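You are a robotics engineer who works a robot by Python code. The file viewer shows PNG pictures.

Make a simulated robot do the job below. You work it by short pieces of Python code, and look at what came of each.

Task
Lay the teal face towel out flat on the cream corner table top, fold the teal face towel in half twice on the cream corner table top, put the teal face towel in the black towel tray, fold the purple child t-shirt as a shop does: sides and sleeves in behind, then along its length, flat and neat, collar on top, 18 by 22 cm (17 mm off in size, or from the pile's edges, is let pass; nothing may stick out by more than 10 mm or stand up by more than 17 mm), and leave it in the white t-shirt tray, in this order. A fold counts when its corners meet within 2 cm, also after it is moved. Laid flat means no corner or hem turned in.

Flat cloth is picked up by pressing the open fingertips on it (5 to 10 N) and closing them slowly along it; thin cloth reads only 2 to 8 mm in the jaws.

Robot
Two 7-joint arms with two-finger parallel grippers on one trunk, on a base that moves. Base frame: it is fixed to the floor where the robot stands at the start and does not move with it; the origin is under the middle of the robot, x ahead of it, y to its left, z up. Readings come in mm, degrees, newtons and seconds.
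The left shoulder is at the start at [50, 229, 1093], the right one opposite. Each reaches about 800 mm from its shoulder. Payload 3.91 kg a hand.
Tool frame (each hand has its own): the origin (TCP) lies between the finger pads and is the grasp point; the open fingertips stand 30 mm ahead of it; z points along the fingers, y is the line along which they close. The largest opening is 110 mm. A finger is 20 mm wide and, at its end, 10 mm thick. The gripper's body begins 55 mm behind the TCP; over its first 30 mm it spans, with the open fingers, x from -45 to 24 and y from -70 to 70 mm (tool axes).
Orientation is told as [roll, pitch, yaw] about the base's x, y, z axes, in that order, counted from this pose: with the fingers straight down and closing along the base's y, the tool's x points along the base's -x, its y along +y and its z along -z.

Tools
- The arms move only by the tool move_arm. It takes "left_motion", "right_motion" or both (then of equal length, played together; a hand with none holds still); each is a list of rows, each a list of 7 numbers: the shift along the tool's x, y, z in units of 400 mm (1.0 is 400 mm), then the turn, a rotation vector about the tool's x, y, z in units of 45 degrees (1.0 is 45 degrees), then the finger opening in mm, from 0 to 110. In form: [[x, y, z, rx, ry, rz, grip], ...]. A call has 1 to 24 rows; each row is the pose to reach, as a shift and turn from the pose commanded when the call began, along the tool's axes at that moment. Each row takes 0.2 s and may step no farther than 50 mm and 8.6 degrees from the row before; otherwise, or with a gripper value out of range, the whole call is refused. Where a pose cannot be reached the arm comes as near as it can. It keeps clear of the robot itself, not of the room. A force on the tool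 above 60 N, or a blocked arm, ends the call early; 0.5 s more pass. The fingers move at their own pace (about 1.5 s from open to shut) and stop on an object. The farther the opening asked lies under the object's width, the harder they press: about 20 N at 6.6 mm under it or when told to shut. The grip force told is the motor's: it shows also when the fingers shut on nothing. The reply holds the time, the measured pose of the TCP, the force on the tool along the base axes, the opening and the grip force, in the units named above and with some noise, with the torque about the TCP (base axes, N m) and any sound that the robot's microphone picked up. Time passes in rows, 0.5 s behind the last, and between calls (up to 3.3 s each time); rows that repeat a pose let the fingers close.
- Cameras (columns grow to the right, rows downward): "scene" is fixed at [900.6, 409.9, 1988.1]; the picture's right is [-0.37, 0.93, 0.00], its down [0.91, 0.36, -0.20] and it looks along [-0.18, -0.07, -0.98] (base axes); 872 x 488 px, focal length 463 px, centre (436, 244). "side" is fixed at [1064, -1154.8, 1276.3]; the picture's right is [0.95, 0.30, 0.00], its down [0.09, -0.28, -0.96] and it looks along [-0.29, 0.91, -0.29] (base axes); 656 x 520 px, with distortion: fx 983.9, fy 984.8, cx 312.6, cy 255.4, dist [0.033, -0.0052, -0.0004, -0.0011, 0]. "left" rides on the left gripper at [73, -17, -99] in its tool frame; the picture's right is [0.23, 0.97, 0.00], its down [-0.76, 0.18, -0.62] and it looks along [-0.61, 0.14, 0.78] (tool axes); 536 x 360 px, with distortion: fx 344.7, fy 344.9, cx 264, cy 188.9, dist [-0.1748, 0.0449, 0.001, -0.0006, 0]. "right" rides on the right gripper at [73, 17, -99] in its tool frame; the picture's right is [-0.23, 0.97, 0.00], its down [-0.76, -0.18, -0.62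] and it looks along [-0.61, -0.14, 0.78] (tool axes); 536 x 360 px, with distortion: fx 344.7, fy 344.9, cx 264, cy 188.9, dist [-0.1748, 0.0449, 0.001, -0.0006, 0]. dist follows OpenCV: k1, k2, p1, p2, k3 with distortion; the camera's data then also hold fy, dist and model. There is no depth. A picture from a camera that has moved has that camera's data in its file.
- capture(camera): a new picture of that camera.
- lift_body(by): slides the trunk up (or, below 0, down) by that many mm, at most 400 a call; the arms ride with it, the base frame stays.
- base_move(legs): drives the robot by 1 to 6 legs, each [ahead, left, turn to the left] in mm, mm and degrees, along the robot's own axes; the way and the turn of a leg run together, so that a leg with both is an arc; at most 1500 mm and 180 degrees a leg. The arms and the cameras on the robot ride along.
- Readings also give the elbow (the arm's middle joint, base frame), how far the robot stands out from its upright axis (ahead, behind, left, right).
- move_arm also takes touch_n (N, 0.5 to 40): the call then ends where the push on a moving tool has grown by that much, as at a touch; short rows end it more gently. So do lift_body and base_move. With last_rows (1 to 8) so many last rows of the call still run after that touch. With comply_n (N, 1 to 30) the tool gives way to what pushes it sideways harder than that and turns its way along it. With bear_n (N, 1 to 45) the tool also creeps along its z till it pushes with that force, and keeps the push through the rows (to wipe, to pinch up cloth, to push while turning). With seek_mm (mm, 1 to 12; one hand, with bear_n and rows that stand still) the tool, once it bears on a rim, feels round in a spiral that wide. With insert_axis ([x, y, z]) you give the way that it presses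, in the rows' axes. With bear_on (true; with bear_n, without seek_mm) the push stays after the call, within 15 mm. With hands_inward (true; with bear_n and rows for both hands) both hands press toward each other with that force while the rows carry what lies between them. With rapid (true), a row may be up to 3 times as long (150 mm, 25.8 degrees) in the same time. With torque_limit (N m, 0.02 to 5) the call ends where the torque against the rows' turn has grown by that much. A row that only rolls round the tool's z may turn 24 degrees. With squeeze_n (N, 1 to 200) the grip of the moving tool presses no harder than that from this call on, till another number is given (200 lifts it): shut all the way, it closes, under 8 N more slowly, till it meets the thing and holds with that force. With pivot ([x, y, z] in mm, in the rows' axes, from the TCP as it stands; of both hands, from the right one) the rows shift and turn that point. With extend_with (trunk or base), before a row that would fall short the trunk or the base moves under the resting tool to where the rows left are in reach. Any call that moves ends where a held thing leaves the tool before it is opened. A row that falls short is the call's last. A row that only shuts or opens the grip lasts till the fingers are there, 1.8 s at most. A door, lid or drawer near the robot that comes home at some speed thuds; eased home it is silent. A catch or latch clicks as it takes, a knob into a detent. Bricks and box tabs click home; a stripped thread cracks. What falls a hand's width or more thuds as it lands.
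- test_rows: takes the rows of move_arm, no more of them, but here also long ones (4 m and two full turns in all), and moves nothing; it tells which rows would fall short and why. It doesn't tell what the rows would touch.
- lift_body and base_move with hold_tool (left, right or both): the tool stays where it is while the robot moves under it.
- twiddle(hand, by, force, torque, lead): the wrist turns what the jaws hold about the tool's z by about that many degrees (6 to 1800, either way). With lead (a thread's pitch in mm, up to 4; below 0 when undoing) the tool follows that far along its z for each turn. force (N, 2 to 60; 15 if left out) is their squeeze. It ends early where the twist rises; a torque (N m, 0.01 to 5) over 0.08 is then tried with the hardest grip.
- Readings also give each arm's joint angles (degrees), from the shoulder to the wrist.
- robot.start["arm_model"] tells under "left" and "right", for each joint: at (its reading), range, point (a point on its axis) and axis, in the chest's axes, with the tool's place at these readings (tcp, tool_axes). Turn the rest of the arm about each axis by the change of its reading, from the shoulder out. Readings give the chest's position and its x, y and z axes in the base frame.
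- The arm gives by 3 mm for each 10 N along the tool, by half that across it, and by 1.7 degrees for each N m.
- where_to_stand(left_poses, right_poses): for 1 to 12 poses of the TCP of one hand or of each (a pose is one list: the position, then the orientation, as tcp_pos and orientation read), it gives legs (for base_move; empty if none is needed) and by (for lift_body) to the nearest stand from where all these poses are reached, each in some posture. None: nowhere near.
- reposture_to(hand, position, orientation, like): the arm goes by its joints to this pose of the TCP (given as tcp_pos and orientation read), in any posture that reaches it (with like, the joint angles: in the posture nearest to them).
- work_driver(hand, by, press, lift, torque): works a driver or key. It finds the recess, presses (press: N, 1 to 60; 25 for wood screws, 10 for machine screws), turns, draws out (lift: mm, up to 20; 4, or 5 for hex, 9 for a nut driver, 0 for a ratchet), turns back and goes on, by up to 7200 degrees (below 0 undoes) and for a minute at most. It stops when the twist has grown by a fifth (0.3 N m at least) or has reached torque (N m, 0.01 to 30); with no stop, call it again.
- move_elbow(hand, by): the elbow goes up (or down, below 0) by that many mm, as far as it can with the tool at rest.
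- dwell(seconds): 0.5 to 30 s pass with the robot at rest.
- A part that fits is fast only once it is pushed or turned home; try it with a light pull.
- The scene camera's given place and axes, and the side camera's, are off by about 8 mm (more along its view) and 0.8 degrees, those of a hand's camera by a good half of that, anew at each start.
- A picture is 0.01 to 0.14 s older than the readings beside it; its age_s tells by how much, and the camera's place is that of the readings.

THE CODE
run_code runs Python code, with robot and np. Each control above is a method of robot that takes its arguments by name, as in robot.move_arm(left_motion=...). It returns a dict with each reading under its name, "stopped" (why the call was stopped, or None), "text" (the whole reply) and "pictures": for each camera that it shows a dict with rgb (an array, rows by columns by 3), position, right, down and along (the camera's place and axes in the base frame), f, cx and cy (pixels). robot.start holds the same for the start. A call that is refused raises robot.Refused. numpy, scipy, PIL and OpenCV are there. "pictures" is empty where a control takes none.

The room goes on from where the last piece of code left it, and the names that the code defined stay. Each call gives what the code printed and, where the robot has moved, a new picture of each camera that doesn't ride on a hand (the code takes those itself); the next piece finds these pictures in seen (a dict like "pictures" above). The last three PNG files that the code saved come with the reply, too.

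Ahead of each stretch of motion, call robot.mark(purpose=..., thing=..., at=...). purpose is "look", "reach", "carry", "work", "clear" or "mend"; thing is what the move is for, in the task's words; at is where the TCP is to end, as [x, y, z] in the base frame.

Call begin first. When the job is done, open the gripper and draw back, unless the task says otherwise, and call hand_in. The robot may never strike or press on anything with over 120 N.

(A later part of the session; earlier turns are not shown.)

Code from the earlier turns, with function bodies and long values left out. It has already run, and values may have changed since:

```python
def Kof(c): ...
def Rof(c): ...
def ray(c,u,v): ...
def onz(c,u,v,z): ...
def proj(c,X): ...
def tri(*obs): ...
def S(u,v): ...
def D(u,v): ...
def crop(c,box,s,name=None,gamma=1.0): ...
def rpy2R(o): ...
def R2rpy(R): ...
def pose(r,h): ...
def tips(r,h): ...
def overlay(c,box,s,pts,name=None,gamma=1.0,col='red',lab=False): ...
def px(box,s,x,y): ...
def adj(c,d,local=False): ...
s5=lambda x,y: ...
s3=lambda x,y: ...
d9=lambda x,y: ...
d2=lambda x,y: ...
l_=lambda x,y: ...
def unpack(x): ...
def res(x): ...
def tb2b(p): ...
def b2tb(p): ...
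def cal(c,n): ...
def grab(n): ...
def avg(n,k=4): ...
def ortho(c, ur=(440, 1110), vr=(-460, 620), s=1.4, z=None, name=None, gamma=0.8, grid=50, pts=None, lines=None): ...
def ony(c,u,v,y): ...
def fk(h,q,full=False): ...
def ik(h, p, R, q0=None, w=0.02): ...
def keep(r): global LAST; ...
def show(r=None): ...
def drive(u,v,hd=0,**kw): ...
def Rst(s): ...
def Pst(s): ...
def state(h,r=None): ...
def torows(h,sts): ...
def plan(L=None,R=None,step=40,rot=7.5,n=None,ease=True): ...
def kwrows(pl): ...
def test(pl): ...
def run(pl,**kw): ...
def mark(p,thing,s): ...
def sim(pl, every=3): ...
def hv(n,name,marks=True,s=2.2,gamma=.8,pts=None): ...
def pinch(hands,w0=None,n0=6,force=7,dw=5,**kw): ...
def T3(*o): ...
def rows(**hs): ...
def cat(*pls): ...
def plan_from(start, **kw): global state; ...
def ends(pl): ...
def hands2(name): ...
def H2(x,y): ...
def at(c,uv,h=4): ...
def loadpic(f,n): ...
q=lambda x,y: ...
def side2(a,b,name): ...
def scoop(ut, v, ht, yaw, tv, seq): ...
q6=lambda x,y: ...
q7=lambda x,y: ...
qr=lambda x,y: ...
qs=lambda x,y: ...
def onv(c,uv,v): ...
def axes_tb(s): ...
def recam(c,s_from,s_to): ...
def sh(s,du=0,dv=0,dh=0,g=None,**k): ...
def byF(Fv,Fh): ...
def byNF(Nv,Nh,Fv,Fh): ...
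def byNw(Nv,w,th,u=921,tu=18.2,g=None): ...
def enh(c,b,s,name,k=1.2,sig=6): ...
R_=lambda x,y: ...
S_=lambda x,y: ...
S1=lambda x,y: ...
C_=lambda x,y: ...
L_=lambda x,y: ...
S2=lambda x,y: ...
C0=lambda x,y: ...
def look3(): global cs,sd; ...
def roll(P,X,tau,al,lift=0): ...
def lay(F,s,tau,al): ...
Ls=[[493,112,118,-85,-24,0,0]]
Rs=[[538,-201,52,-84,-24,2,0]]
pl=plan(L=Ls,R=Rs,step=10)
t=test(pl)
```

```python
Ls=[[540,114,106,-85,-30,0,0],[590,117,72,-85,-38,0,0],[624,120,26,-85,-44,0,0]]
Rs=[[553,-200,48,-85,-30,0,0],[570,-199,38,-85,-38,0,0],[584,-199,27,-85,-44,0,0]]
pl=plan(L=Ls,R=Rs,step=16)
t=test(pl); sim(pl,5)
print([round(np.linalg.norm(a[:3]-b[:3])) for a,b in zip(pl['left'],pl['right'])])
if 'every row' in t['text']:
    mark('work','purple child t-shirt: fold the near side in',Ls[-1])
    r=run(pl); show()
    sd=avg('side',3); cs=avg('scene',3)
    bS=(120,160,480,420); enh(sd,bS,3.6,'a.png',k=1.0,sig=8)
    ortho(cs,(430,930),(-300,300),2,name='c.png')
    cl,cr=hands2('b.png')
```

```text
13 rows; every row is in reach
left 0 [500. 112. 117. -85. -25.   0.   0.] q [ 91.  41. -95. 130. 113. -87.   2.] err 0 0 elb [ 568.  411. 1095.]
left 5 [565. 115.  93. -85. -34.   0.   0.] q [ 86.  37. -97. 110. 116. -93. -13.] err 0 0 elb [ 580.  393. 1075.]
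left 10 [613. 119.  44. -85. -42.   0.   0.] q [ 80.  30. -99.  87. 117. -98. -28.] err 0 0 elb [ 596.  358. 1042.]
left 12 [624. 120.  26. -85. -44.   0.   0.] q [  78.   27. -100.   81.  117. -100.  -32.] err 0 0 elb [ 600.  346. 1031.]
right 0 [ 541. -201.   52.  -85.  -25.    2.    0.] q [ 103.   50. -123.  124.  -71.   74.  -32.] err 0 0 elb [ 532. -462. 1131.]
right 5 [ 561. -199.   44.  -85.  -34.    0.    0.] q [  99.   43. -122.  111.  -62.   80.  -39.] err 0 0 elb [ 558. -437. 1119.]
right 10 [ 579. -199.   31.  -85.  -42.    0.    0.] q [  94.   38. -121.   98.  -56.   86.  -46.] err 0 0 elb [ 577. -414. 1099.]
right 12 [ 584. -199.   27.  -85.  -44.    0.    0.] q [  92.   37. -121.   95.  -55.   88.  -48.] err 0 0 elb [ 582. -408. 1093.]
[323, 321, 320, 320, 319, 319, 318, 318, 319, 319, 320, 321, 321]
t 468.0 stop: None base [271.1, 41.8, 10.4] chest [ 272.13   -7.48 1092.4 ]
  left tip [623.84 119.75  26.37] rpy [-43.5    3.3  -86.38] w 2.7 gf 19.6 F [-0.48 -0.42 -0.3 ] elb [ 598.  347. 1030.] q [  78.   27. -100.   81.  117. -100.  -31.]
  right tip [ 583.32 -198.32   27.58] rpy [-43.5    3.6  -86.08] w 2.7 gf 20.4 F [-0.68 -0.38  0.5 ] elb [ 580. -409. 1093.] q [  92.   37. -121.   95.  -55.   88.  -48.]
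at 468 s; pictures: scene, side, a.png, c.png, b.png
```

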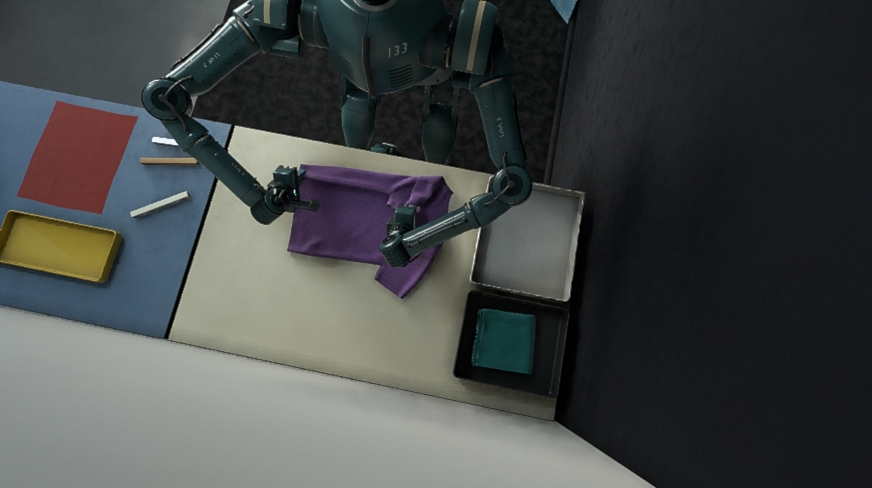

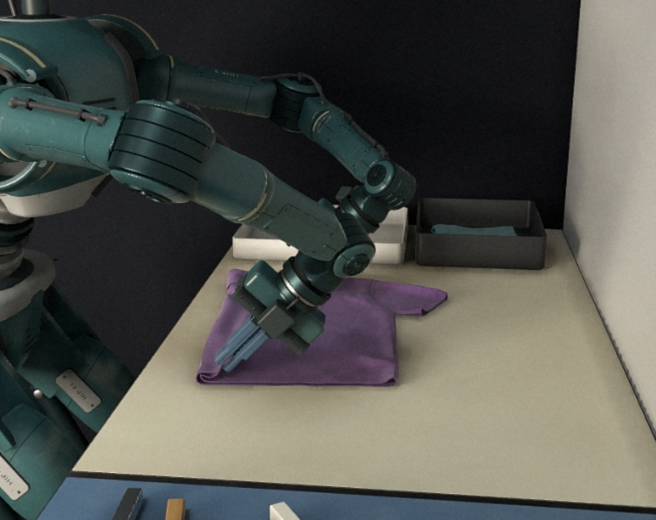

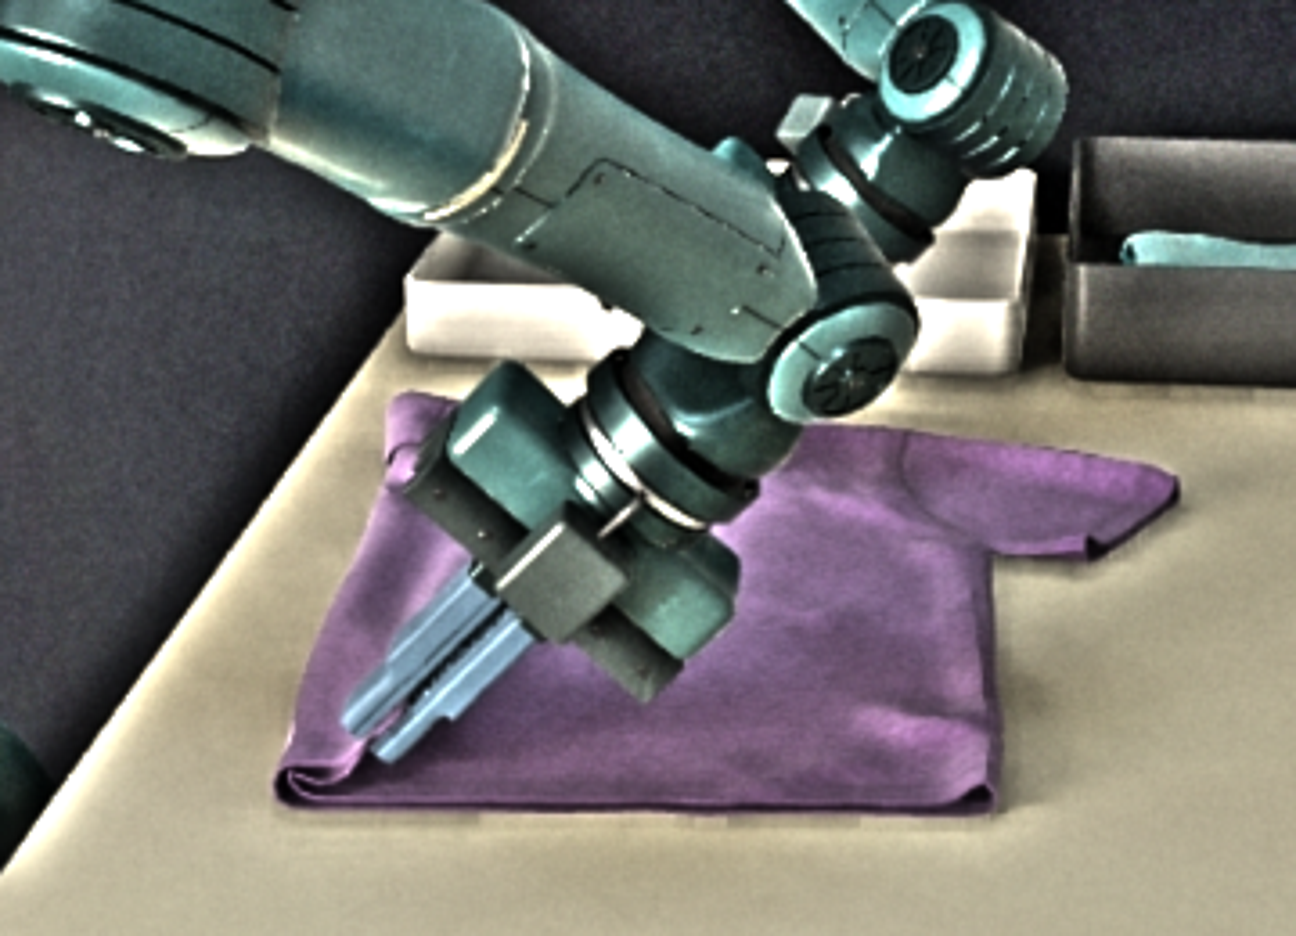

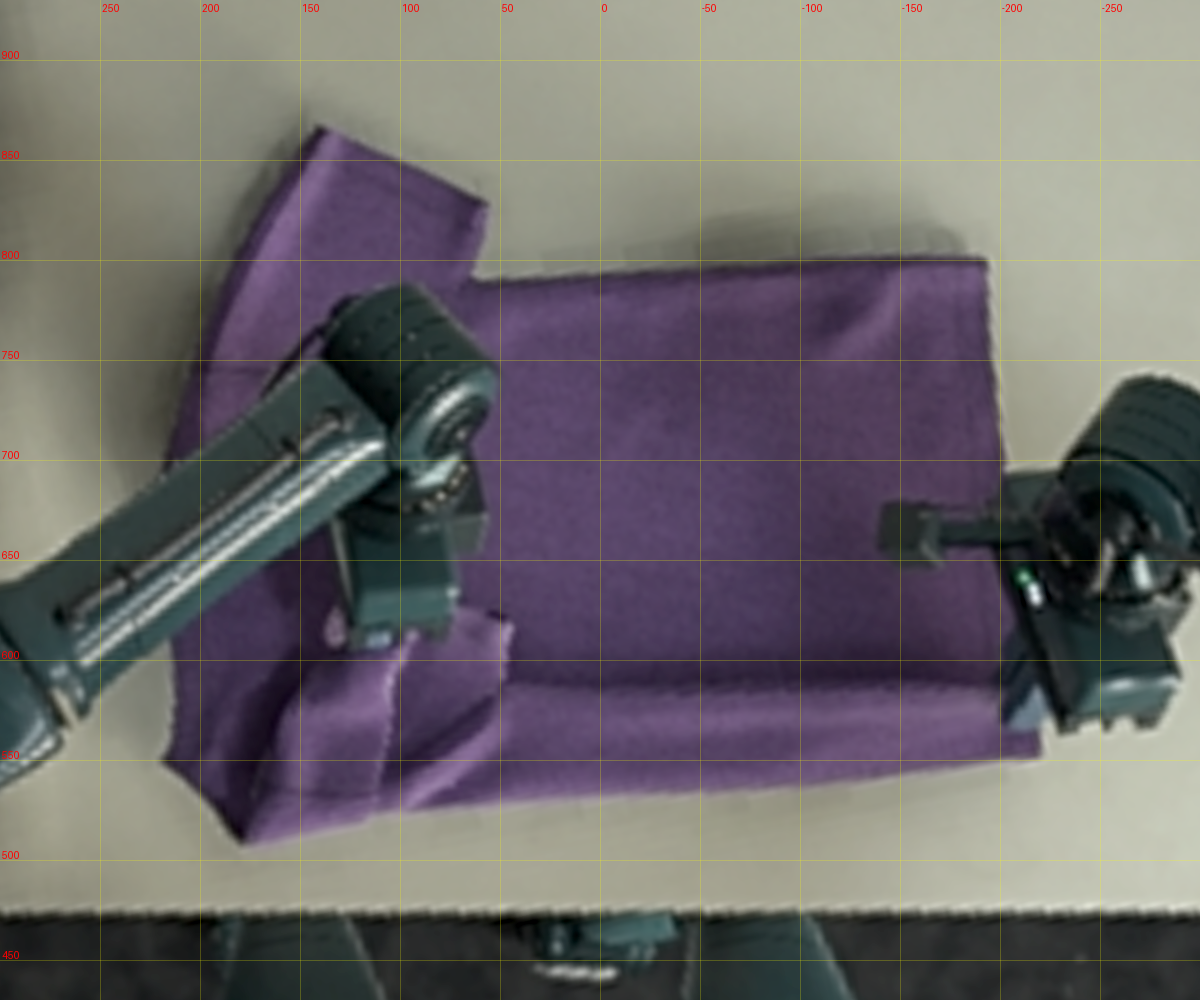

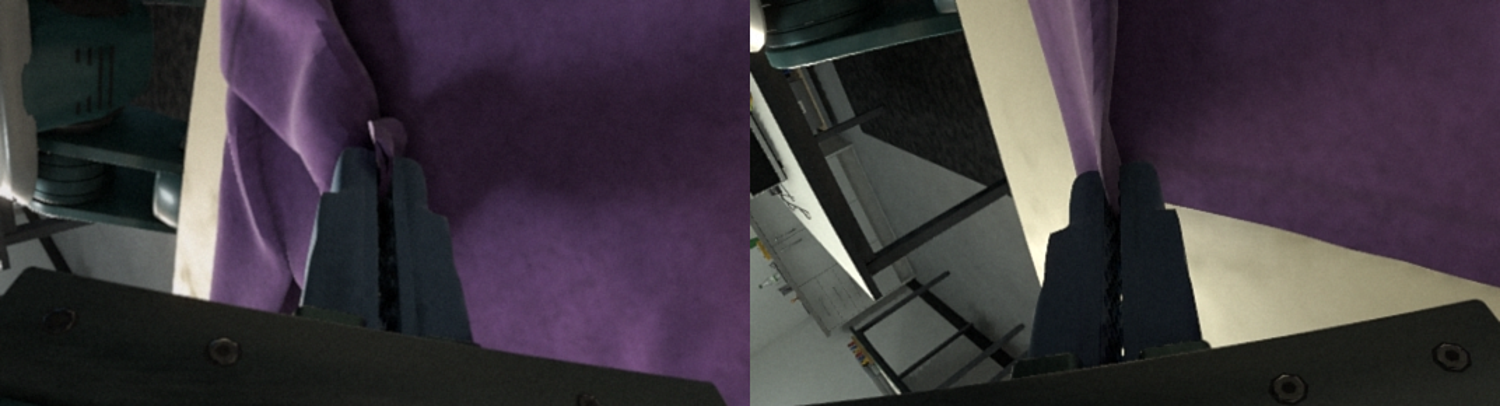

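```python
cs=avg('scene',6); cl=avg('left',3)
enh(cs,(370,160,470,240),12,'c.png',k=1.0,sig=6)
enh(cl,(100,0,400,260),4,'b.png',k=1.0,sig=10)
for nm,p in (('shoulder top',(405,395)),):
    print(nm,[onv(sd,px(bS,3.6,*p),v).round() for v in (150,180)])
```

```text
shoulder top [array([526., 150.,  35.]), array([520., 180.,  25.])]
at 468 s; pictures: c.png, b.png
```

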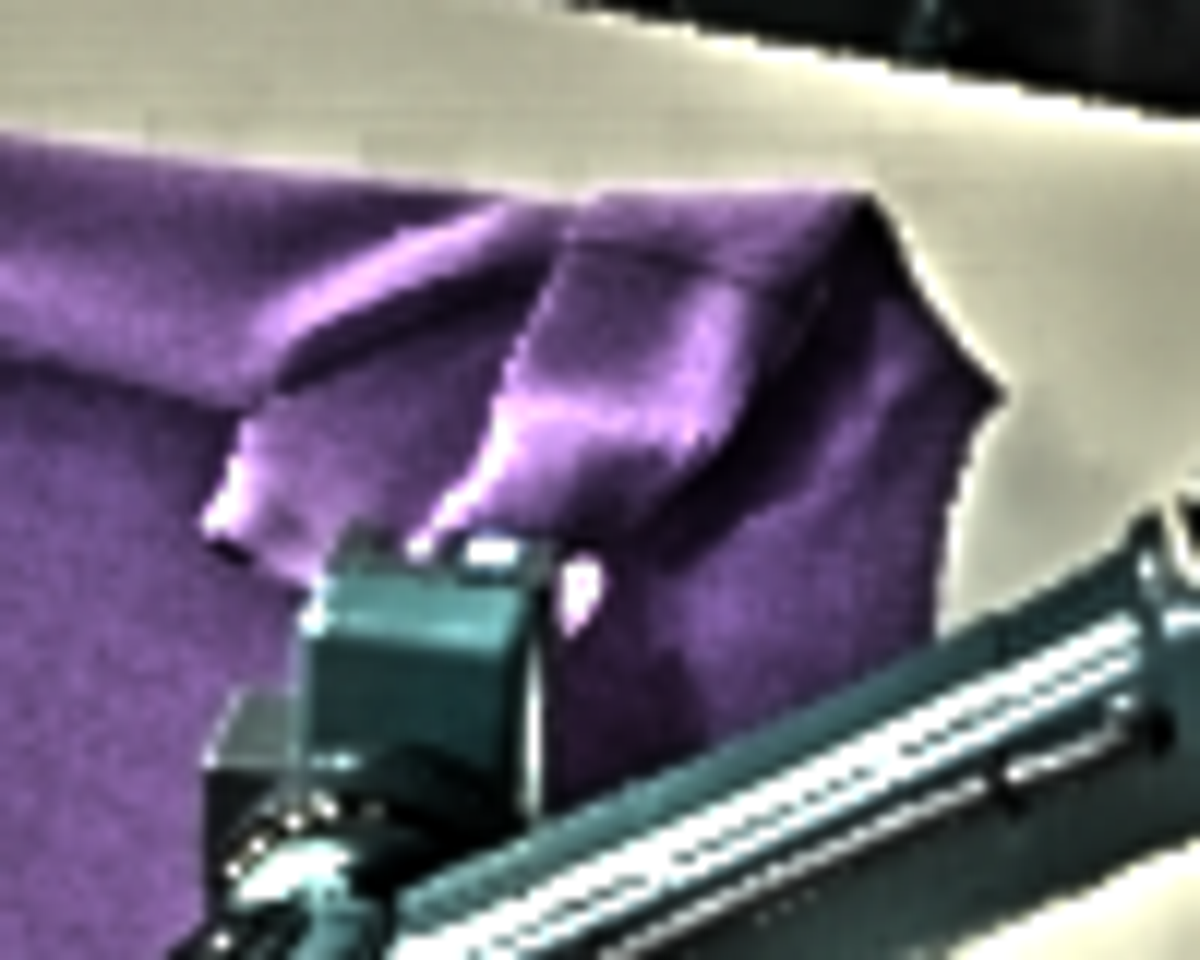

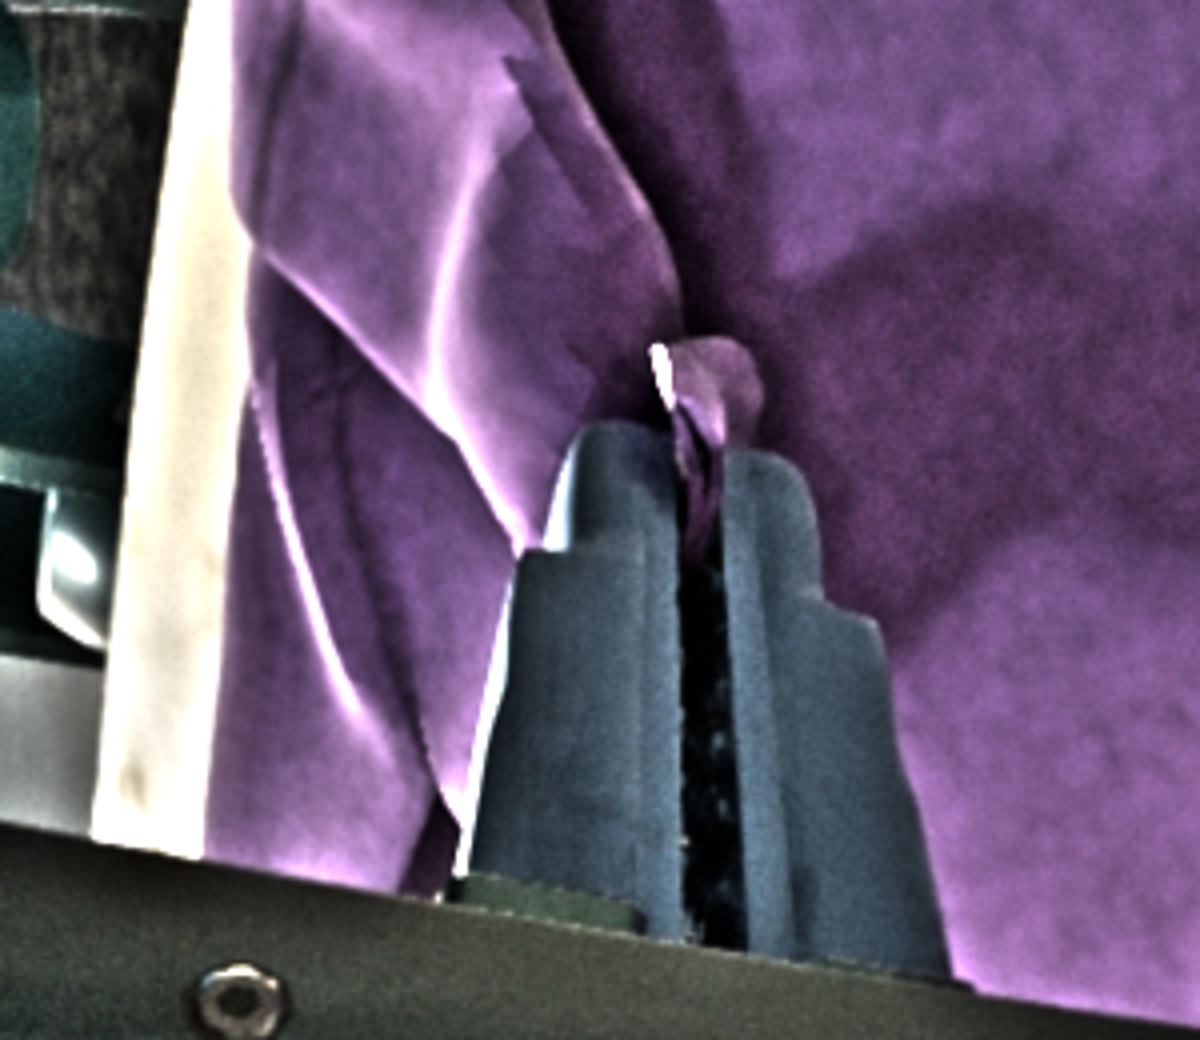

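```python
sl,sr=state('left'),state('right')
p0=rows(left=[sh(sl,g=16)],right=[sh(sr,g=16)])
Ls=[sh(sl,du=32,dh=26,g=18),[750,125,85,-100,-20,0,28],[845,131,50,-114,0,0,32]]
Rs=[sh(sr,du=32,dh=26,g=18),[700,-190,85,-85,-20,0,28],[786,-181,50,-85.5,0,0,32]]
p1=plan_from(ends(p0),L=Ls,R=Rs,step=30)
pl=cat(p0,p1); t=test(pl)
if 'every row' in t['text']:
    mark('clear','purple child t-shirt',Ls[0])
    r=run(p0)
    mark('reach','purple child t-shirt: far cuff and hem corner',Ls[-1])
    r=run(p1); show()
    sd=avg('side',3); cs=avg('scene',4)
    bS=(150,200,480,420); enh(sd,bS,3.8,'a.png',k=1.0,sig=8)
    ortho(cs,(430,930),(-300,300),2,name='c.png')
    cl,cr=hands2('b.png')
```

```text
11 rows; every row is in reach
t 471.8 stop: None base [271.1, 41.8, 10.4] chest [ 272.13   -7.48 1091.7 ]
  left tip [844.59 129.72  50.6 ] rpy [   0.3     0.2  -114.48] w 30.8 gf 0.0 F [-0.9   0.06  0.2 ] elb [ 616.  320. 1073.] q [ 87.  22. -97.  66.  91. -81. -70.]
  right tip [ 786.56 -180.85   48.8 ] rpy [ -0.2   -0.1  -85.28] w 32.0 gf 0.1 F [-0.39  0.07  0.8 ] elb [ 593. -382. 1136.] q [ 101.   31. -119.   86.  -78.   68.  -45.]
at 472 s; pictures: scene, side, a.png, c.png, b.png
```

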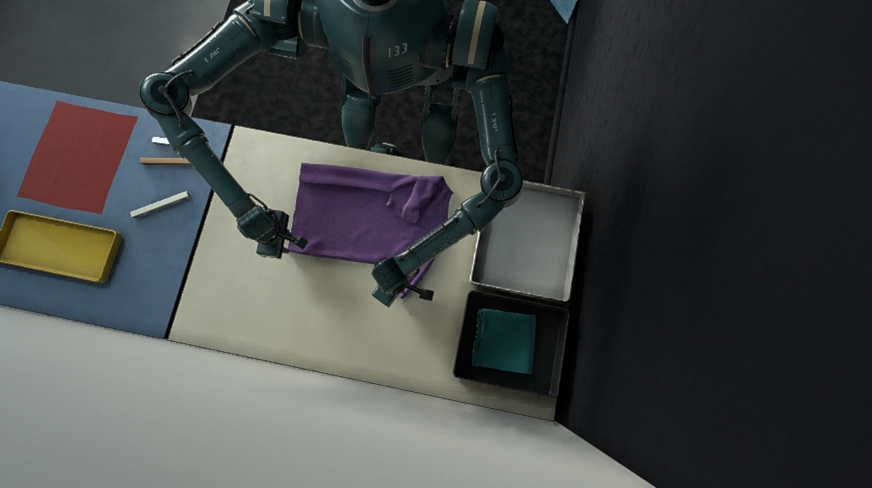

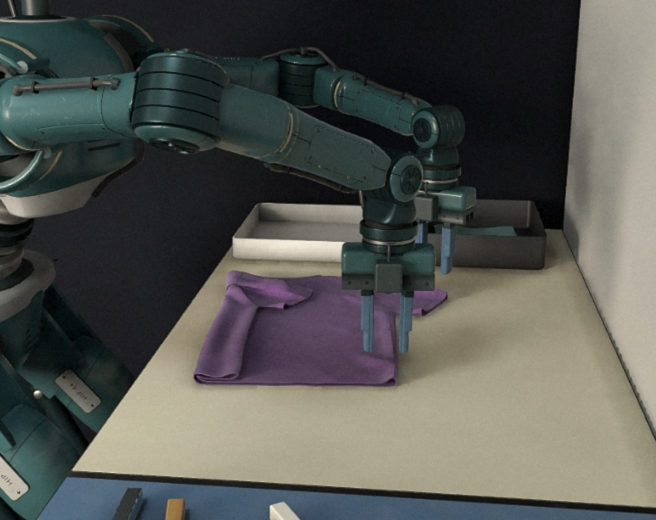

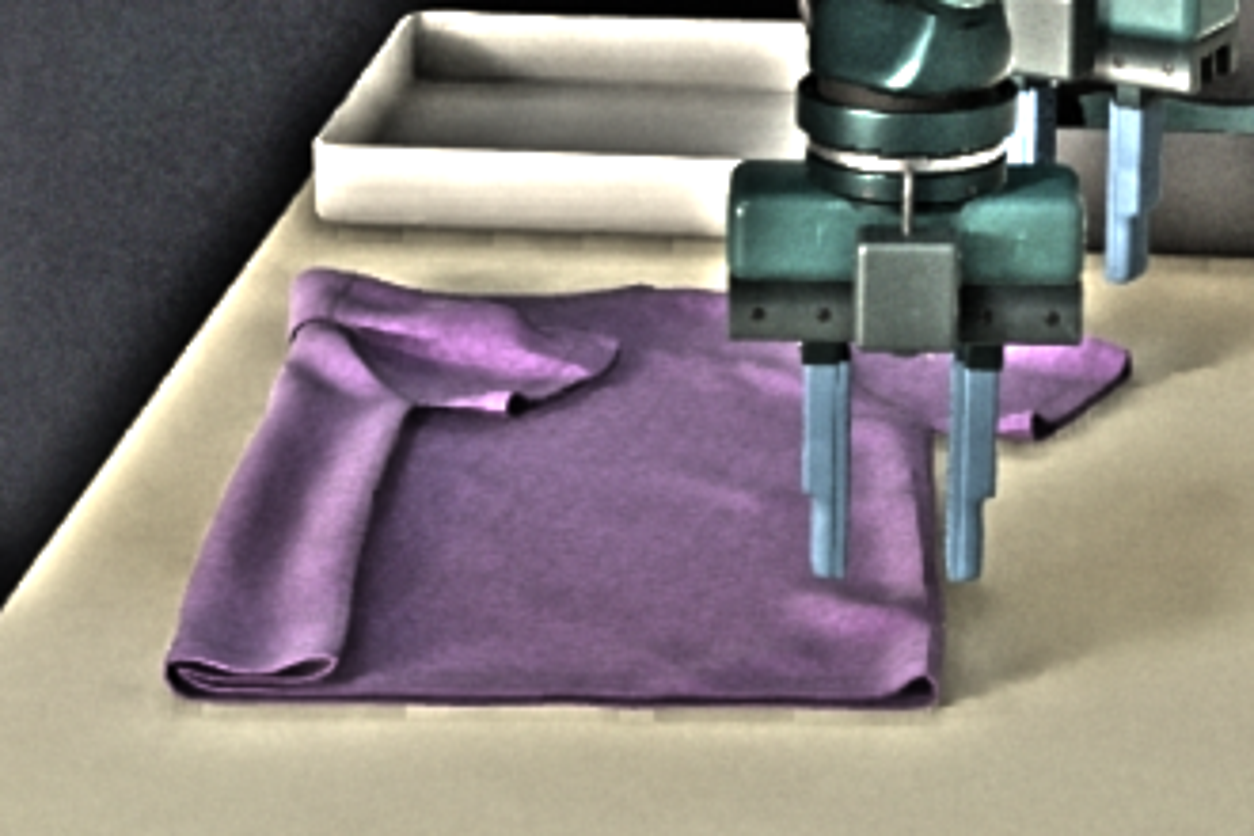

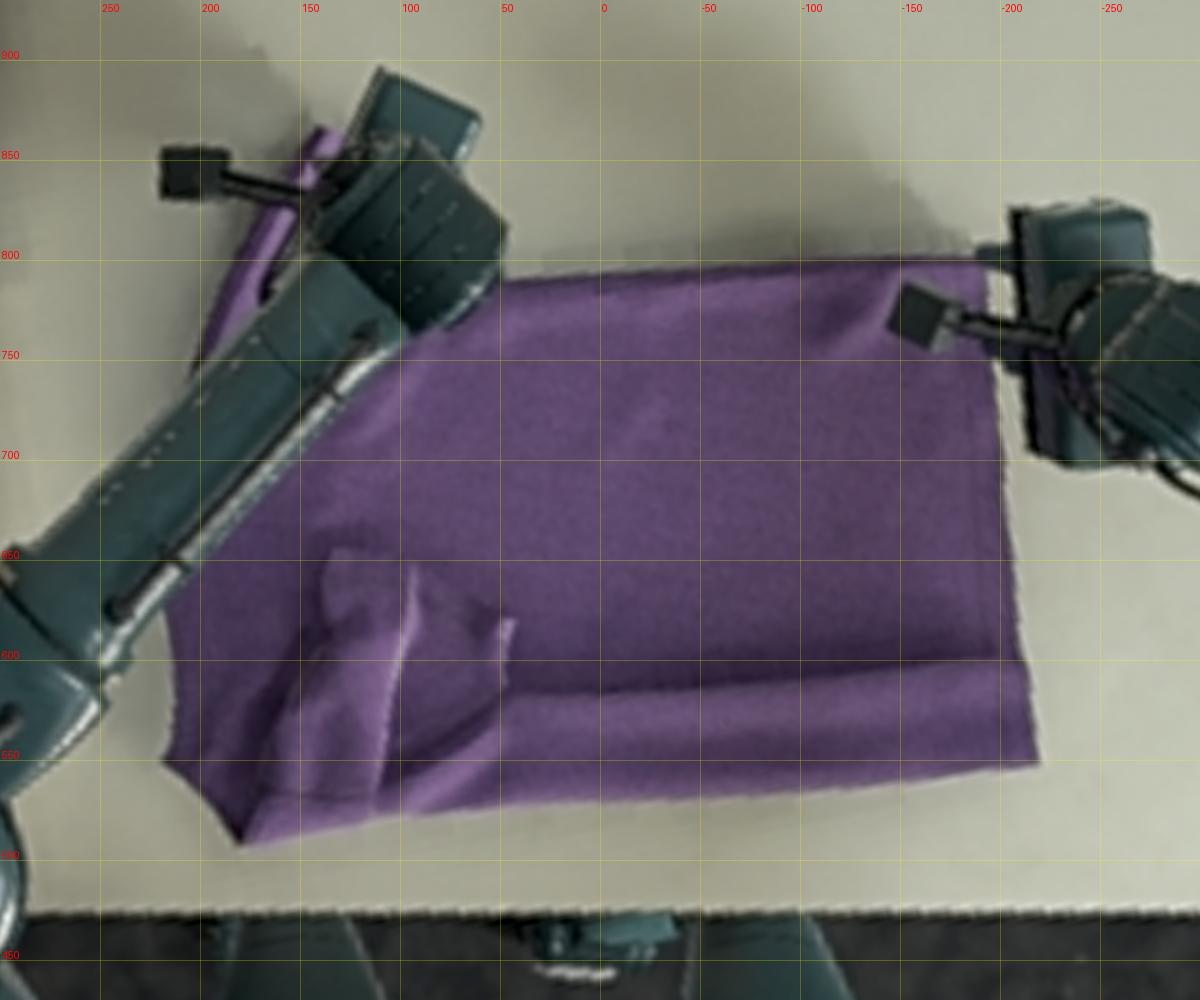

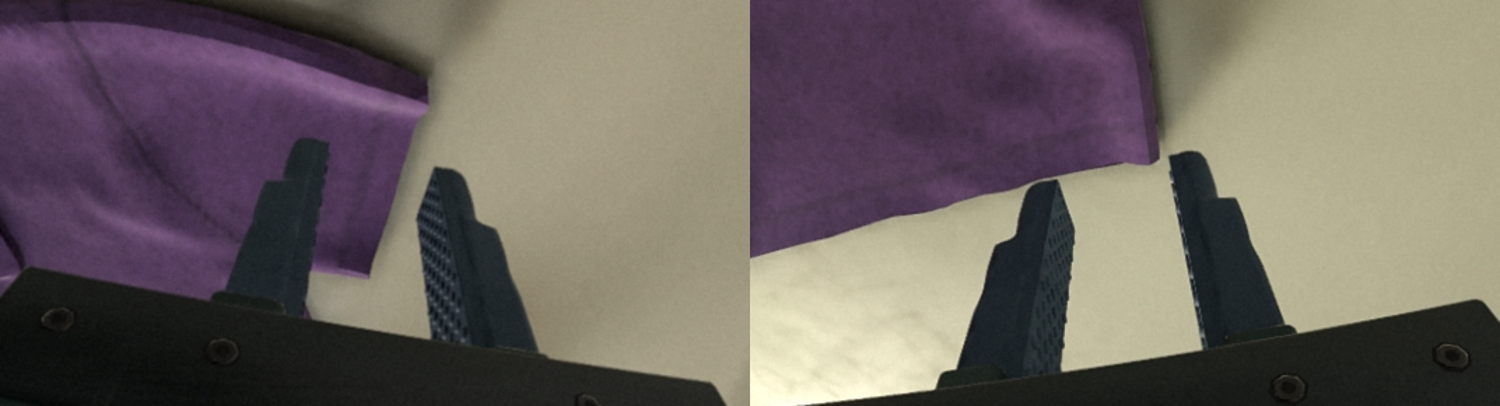

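```python
for p,h in (((428,100),8),((428,78),2),((413,128),3),((395,195),3),((370,275),3)): print('L',at(cl,H2(*p),h).round(1))
for p,h in (((1159,158),6),((1152,100),6),((1125,163),2),((950,205),2)): print('R',at(cr,H2(*p),h).round(1))
```

```text
L [864.7 138.7]
L [866.2 145. ]
L [857.7 126.7]
L [845.8  98.3]
L [826.8  57.3]
R [ 799.1 -191.3]
R [ 799. -168.]
R [ 785.6 -193.5]
R [ 709.2 -201.1]
at 472 s; pictures: none, as the robot has not moved
```

```python
Lp=[846.5,130,5,-114.5,-2.7,1.2,30]; Rp=[786.5,-180,8,-85.5,-3,0,32]
mark('reach','purple child t-shirt: far cuff and hem corner',Lp)
pl=plan(L=[Lp],R=[Rp],step=14); r=run(pl)
r=pinch(['left','right'],w0=31,n0=4,force=5,dw=5); show()
cl,cr=hands2('b.png'); sd=avg('side',3); bS=(300,230,480,410); enh(sd,bS,6,'a.png',k=1.0,sig=8)
```

```text
t 482.0 stop: None base [271.1, 41.8, 10.4] chest [ 271.61   -7.59 1091.5 ]
  left tip [845.98 130.02   1.54] rpy [  -2.8     0.1  -114.38] w 6.6 gf 4.1 F [-0.72 -0.58  4.6 ] elb [ 620.  297. 1048.] q [ 82.  18. -99.  57.  91. -79. -75.]
  right tip [ 786.27 -180.24    5.14] rpy [ -2.9    0.1  -85.88] w 3.5 gf 20.3 F [-0.92  1.08  6.8 ] elb [ 603. -370. 1108.] q [  95.   29. -120.   80.  -78.   66.  -47.]
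at 482 s; pictures: scene, side, b.png, a.png
```

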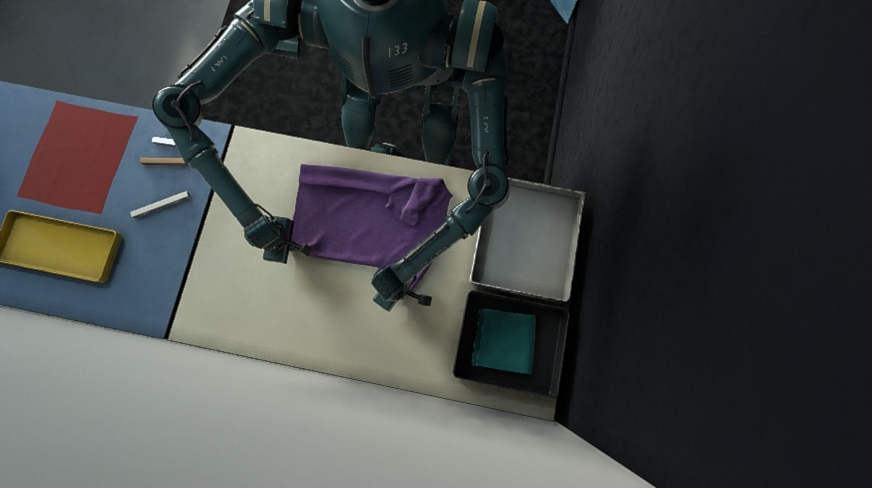

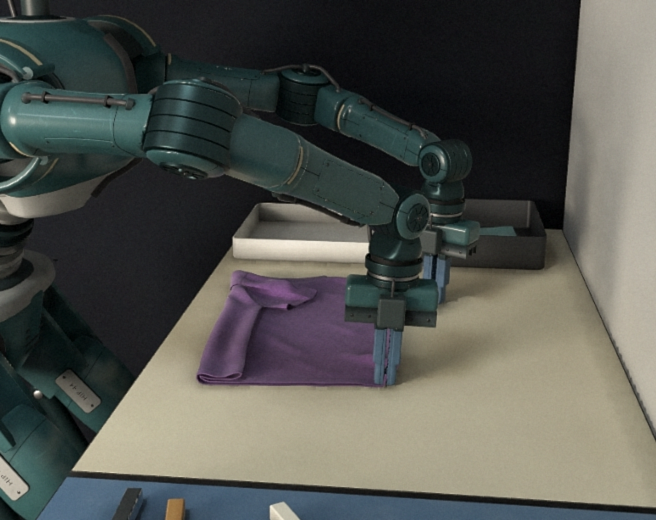

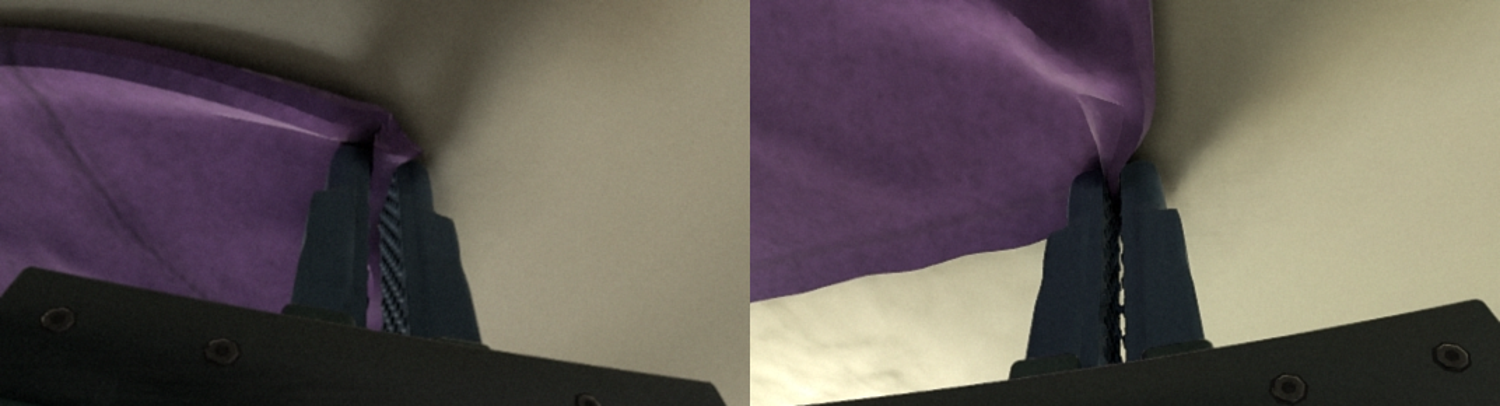

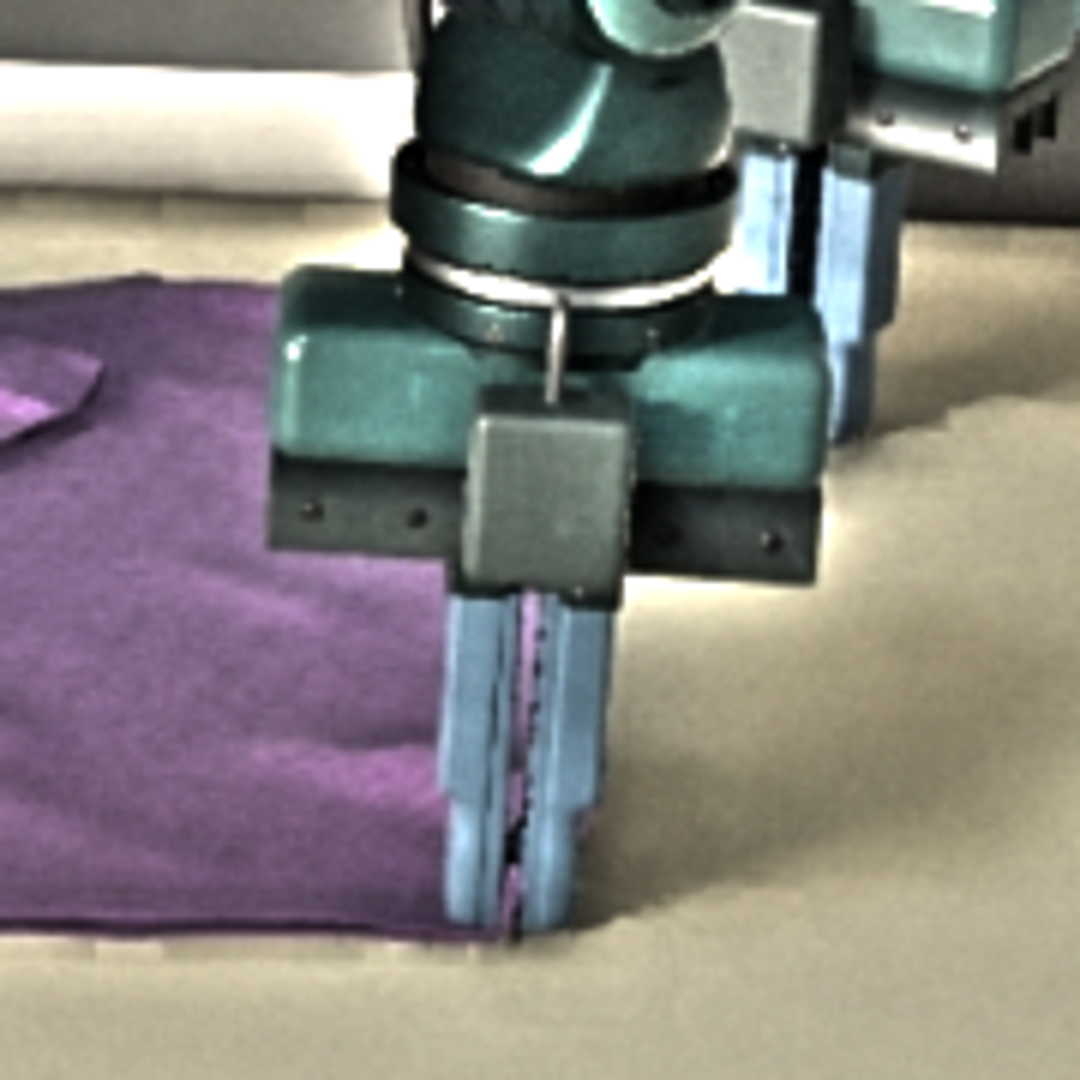

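```python
cl=avg('left',3); print({k:cl['r'][k] for k in cl['r'] if 'grip' in k or 'grasp' in k or k=='clock'})
enh(cl,(180,50,380,230),6,'b.png',k=1.0,sig=10)
cs=avg('scene',4); ortho(cs,(430,930),(-300,300),2,name='c.png')
```

```text
{}
at 482 s; pictures: b.png, c.png
```

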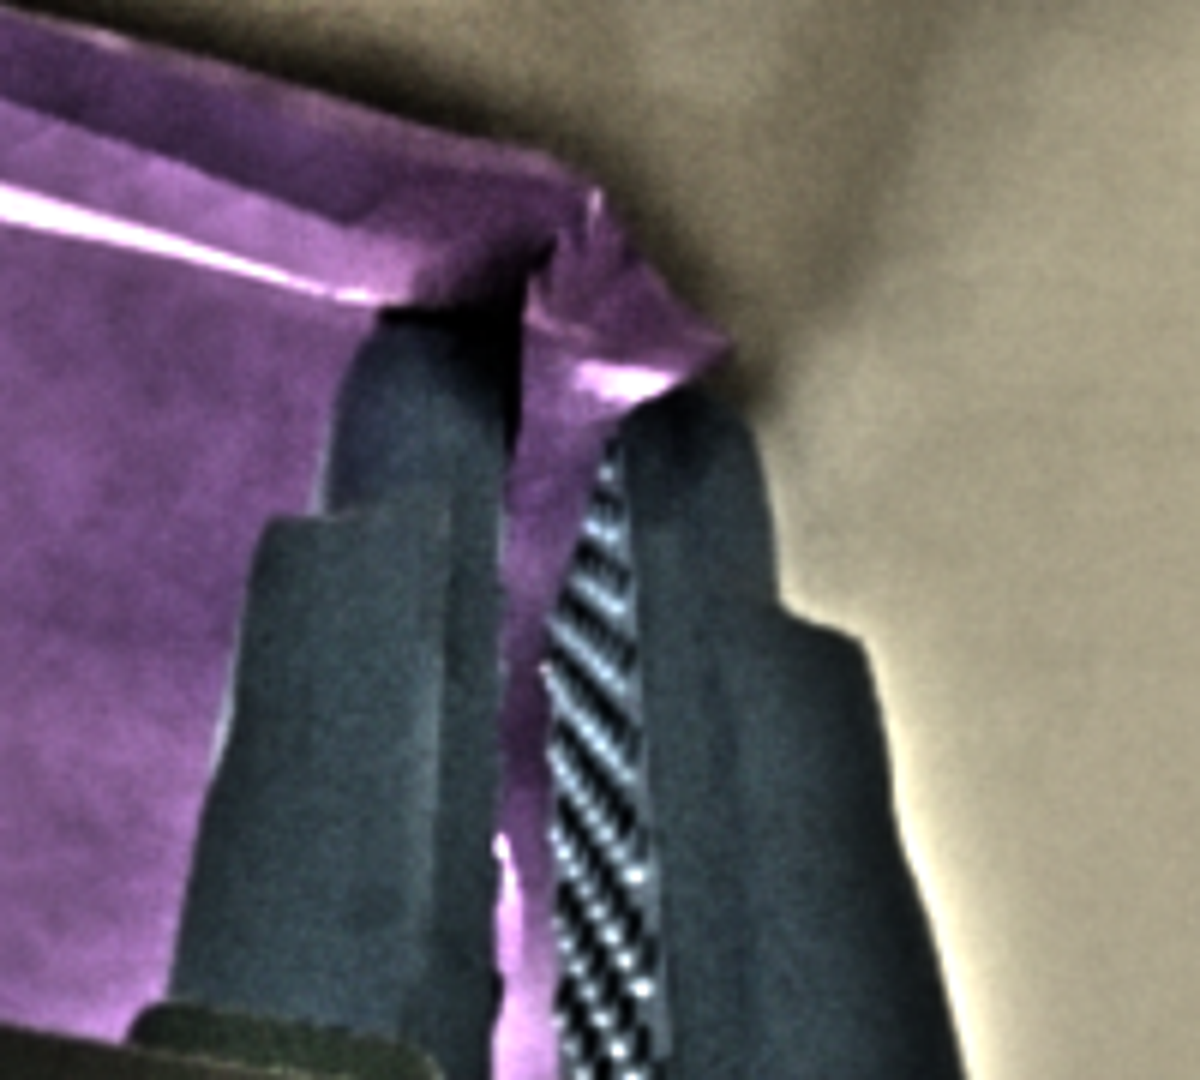

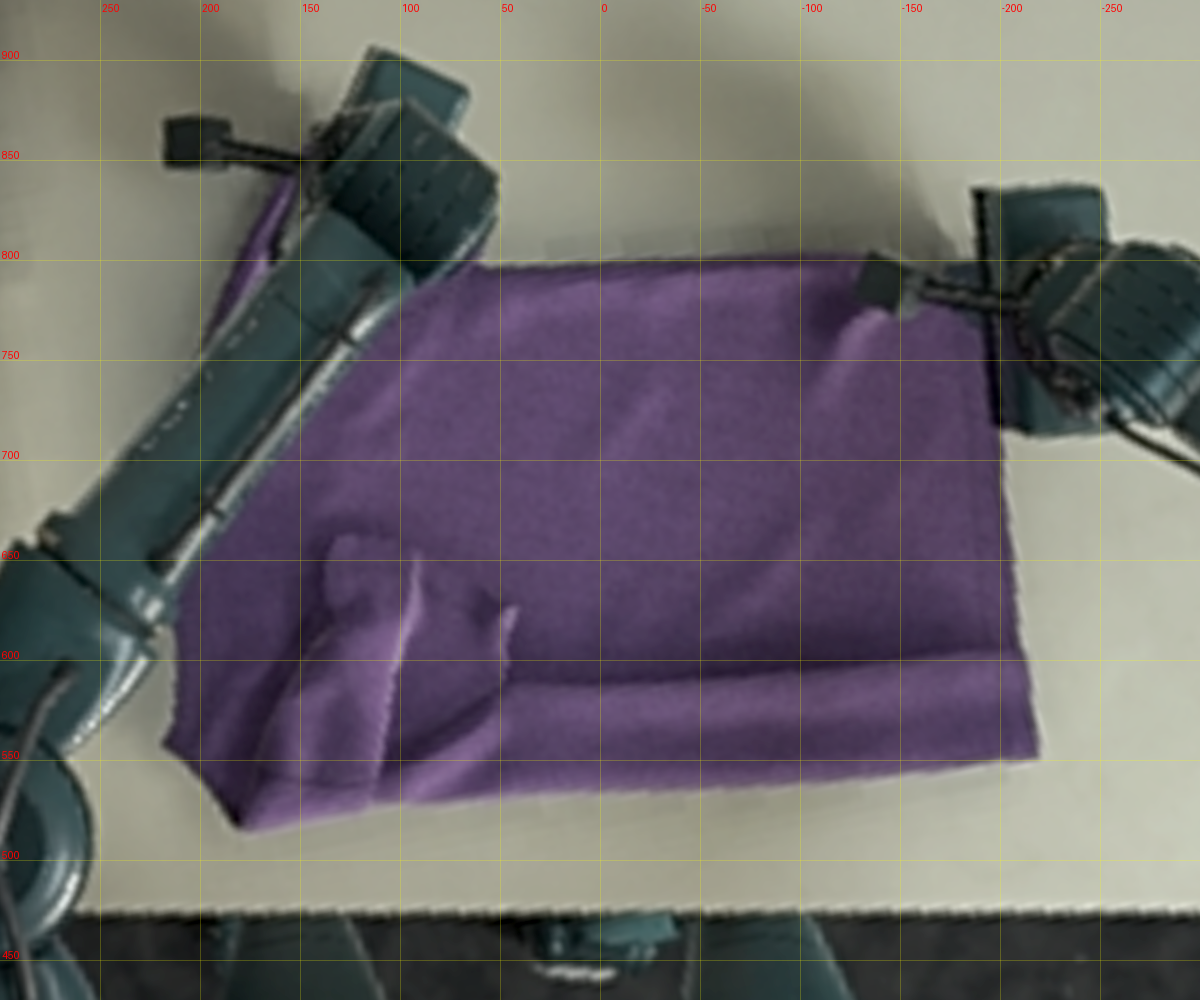

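```python
r=keep(robot.move_arm(left_motion=[[0,0,0,0,0,0,0]]*2)); show()
cl=avg('left',2); enh(cl,(180,50,380,230),6,'b.png',k=1.0,sig=10)
```

```text
t 482.5 stop: None base [271.1, 41.8, 10.4] chest [ 271.61   -7.59 1091.5 ]
  left tip [845.95 129.98   1.54] rpy [  -2.8     0.   -114.38] w 6.6 gf 4.4 F [-0.6 -0.5  5.1] elb [ 620.  297. 1048.] q [ 82.  18. -99.  57.  91. -79. -75.]
  right tip [ 786.22 -180.19    5.24] rpy [ -3.     0.2  -85.98] w 3.5 gf 20.5 F [-0.74  0.95  6.2 ] elb [ 603. -370. 1108.] q [  95.   29. -119.   80.  -78.   66.  -47.]
at 483 s; pictures: scene, side, b.png
```

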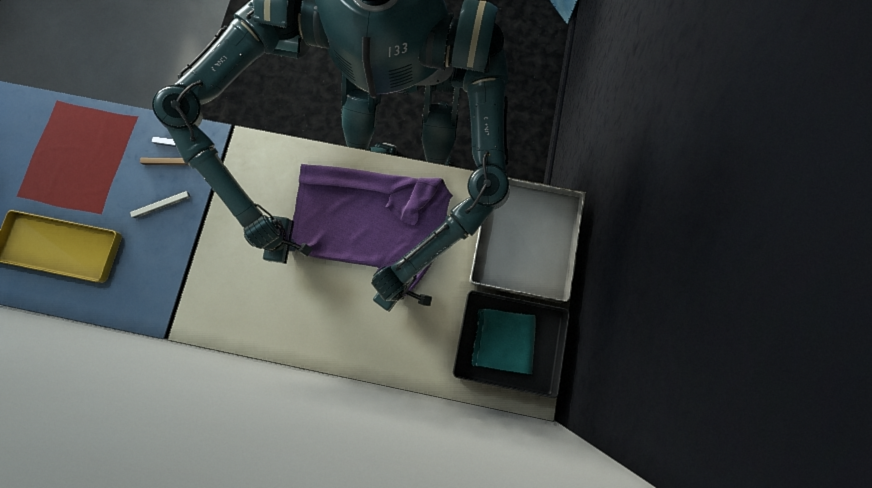

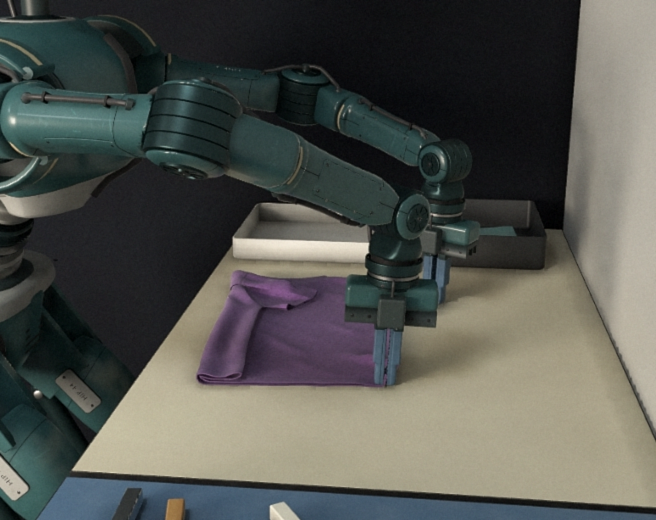

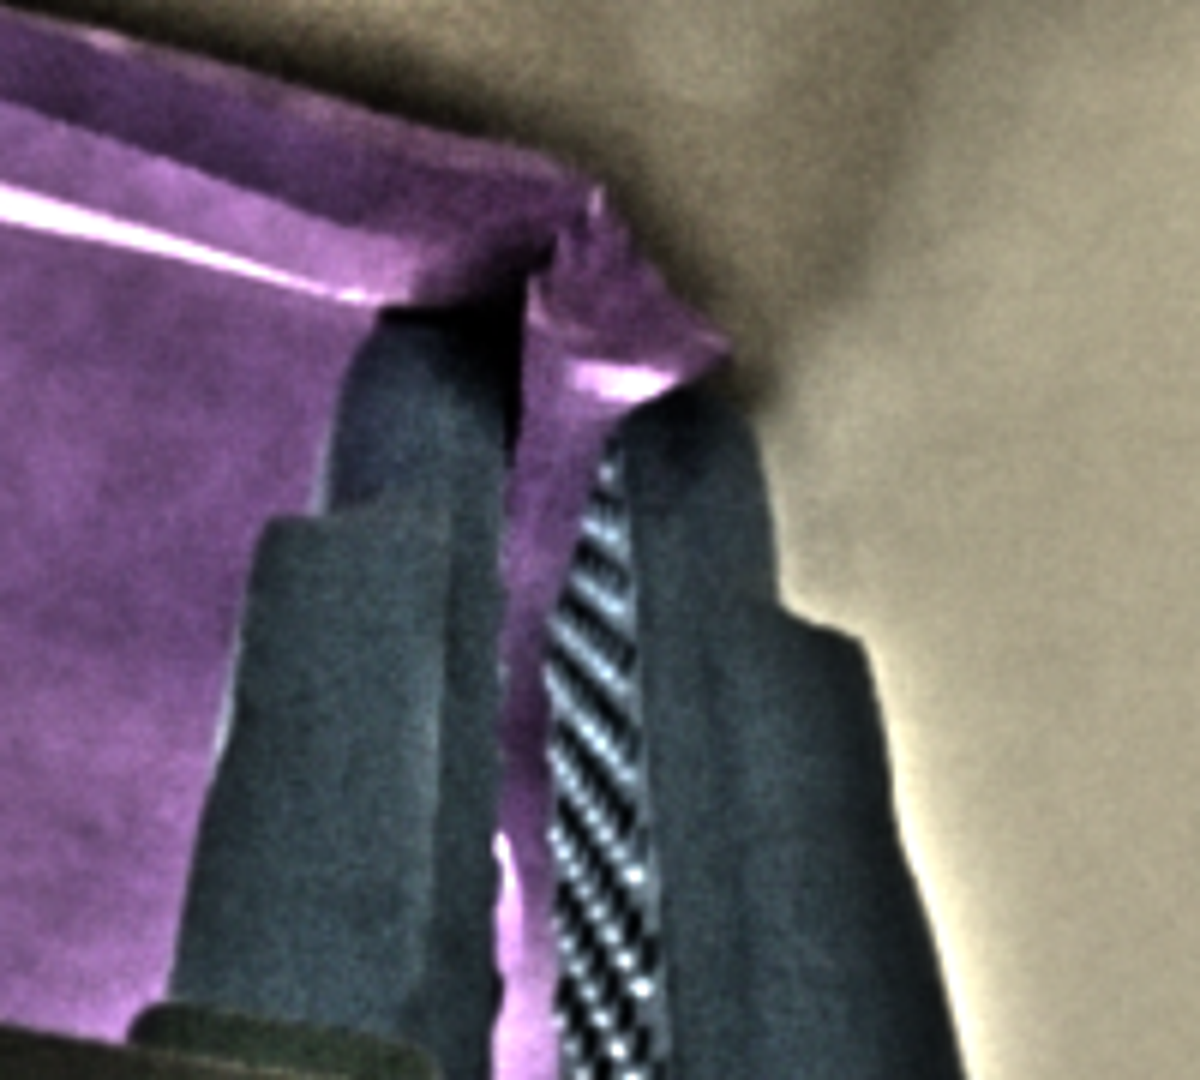

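```python
r=keep(robot.move_arm(left_motion=[[0,0,0,0,0,0,10],[0,0,0,0,0,0,0],[0,0,0,0,0,0,0]])); show()
cl=avg('left',2); enh(cl,(180,50,380,230),6,'b.png',k=1.0,sig=10)
```

```text
t 484.7 stop: None base [271.1, 41.8, 10.4] chest [ 271.84   -7.43 1091.5 ]
  left tip [845.68 130.54   2.34] rpy [  -2.8     0.2  -114.48] w 3.9 gf 20.0 F [-0.39  0.07  0.4 ] elb [ 620.  298. 1049.] q [ 82.  18. -99.  58.  91. -79. -74.]
  right tip [ 786.32 -180.2     5.14] rpy [ -3.     0.2  -85.98] w 3.5 gf 19.8 F [-1.04  1.    6.6 ] elb [ 603. -370. 1108.] q [  95.   29. -119.   80.  -78.   67.  -47.]
at 485 s; pictures: scene, side, b.png
```

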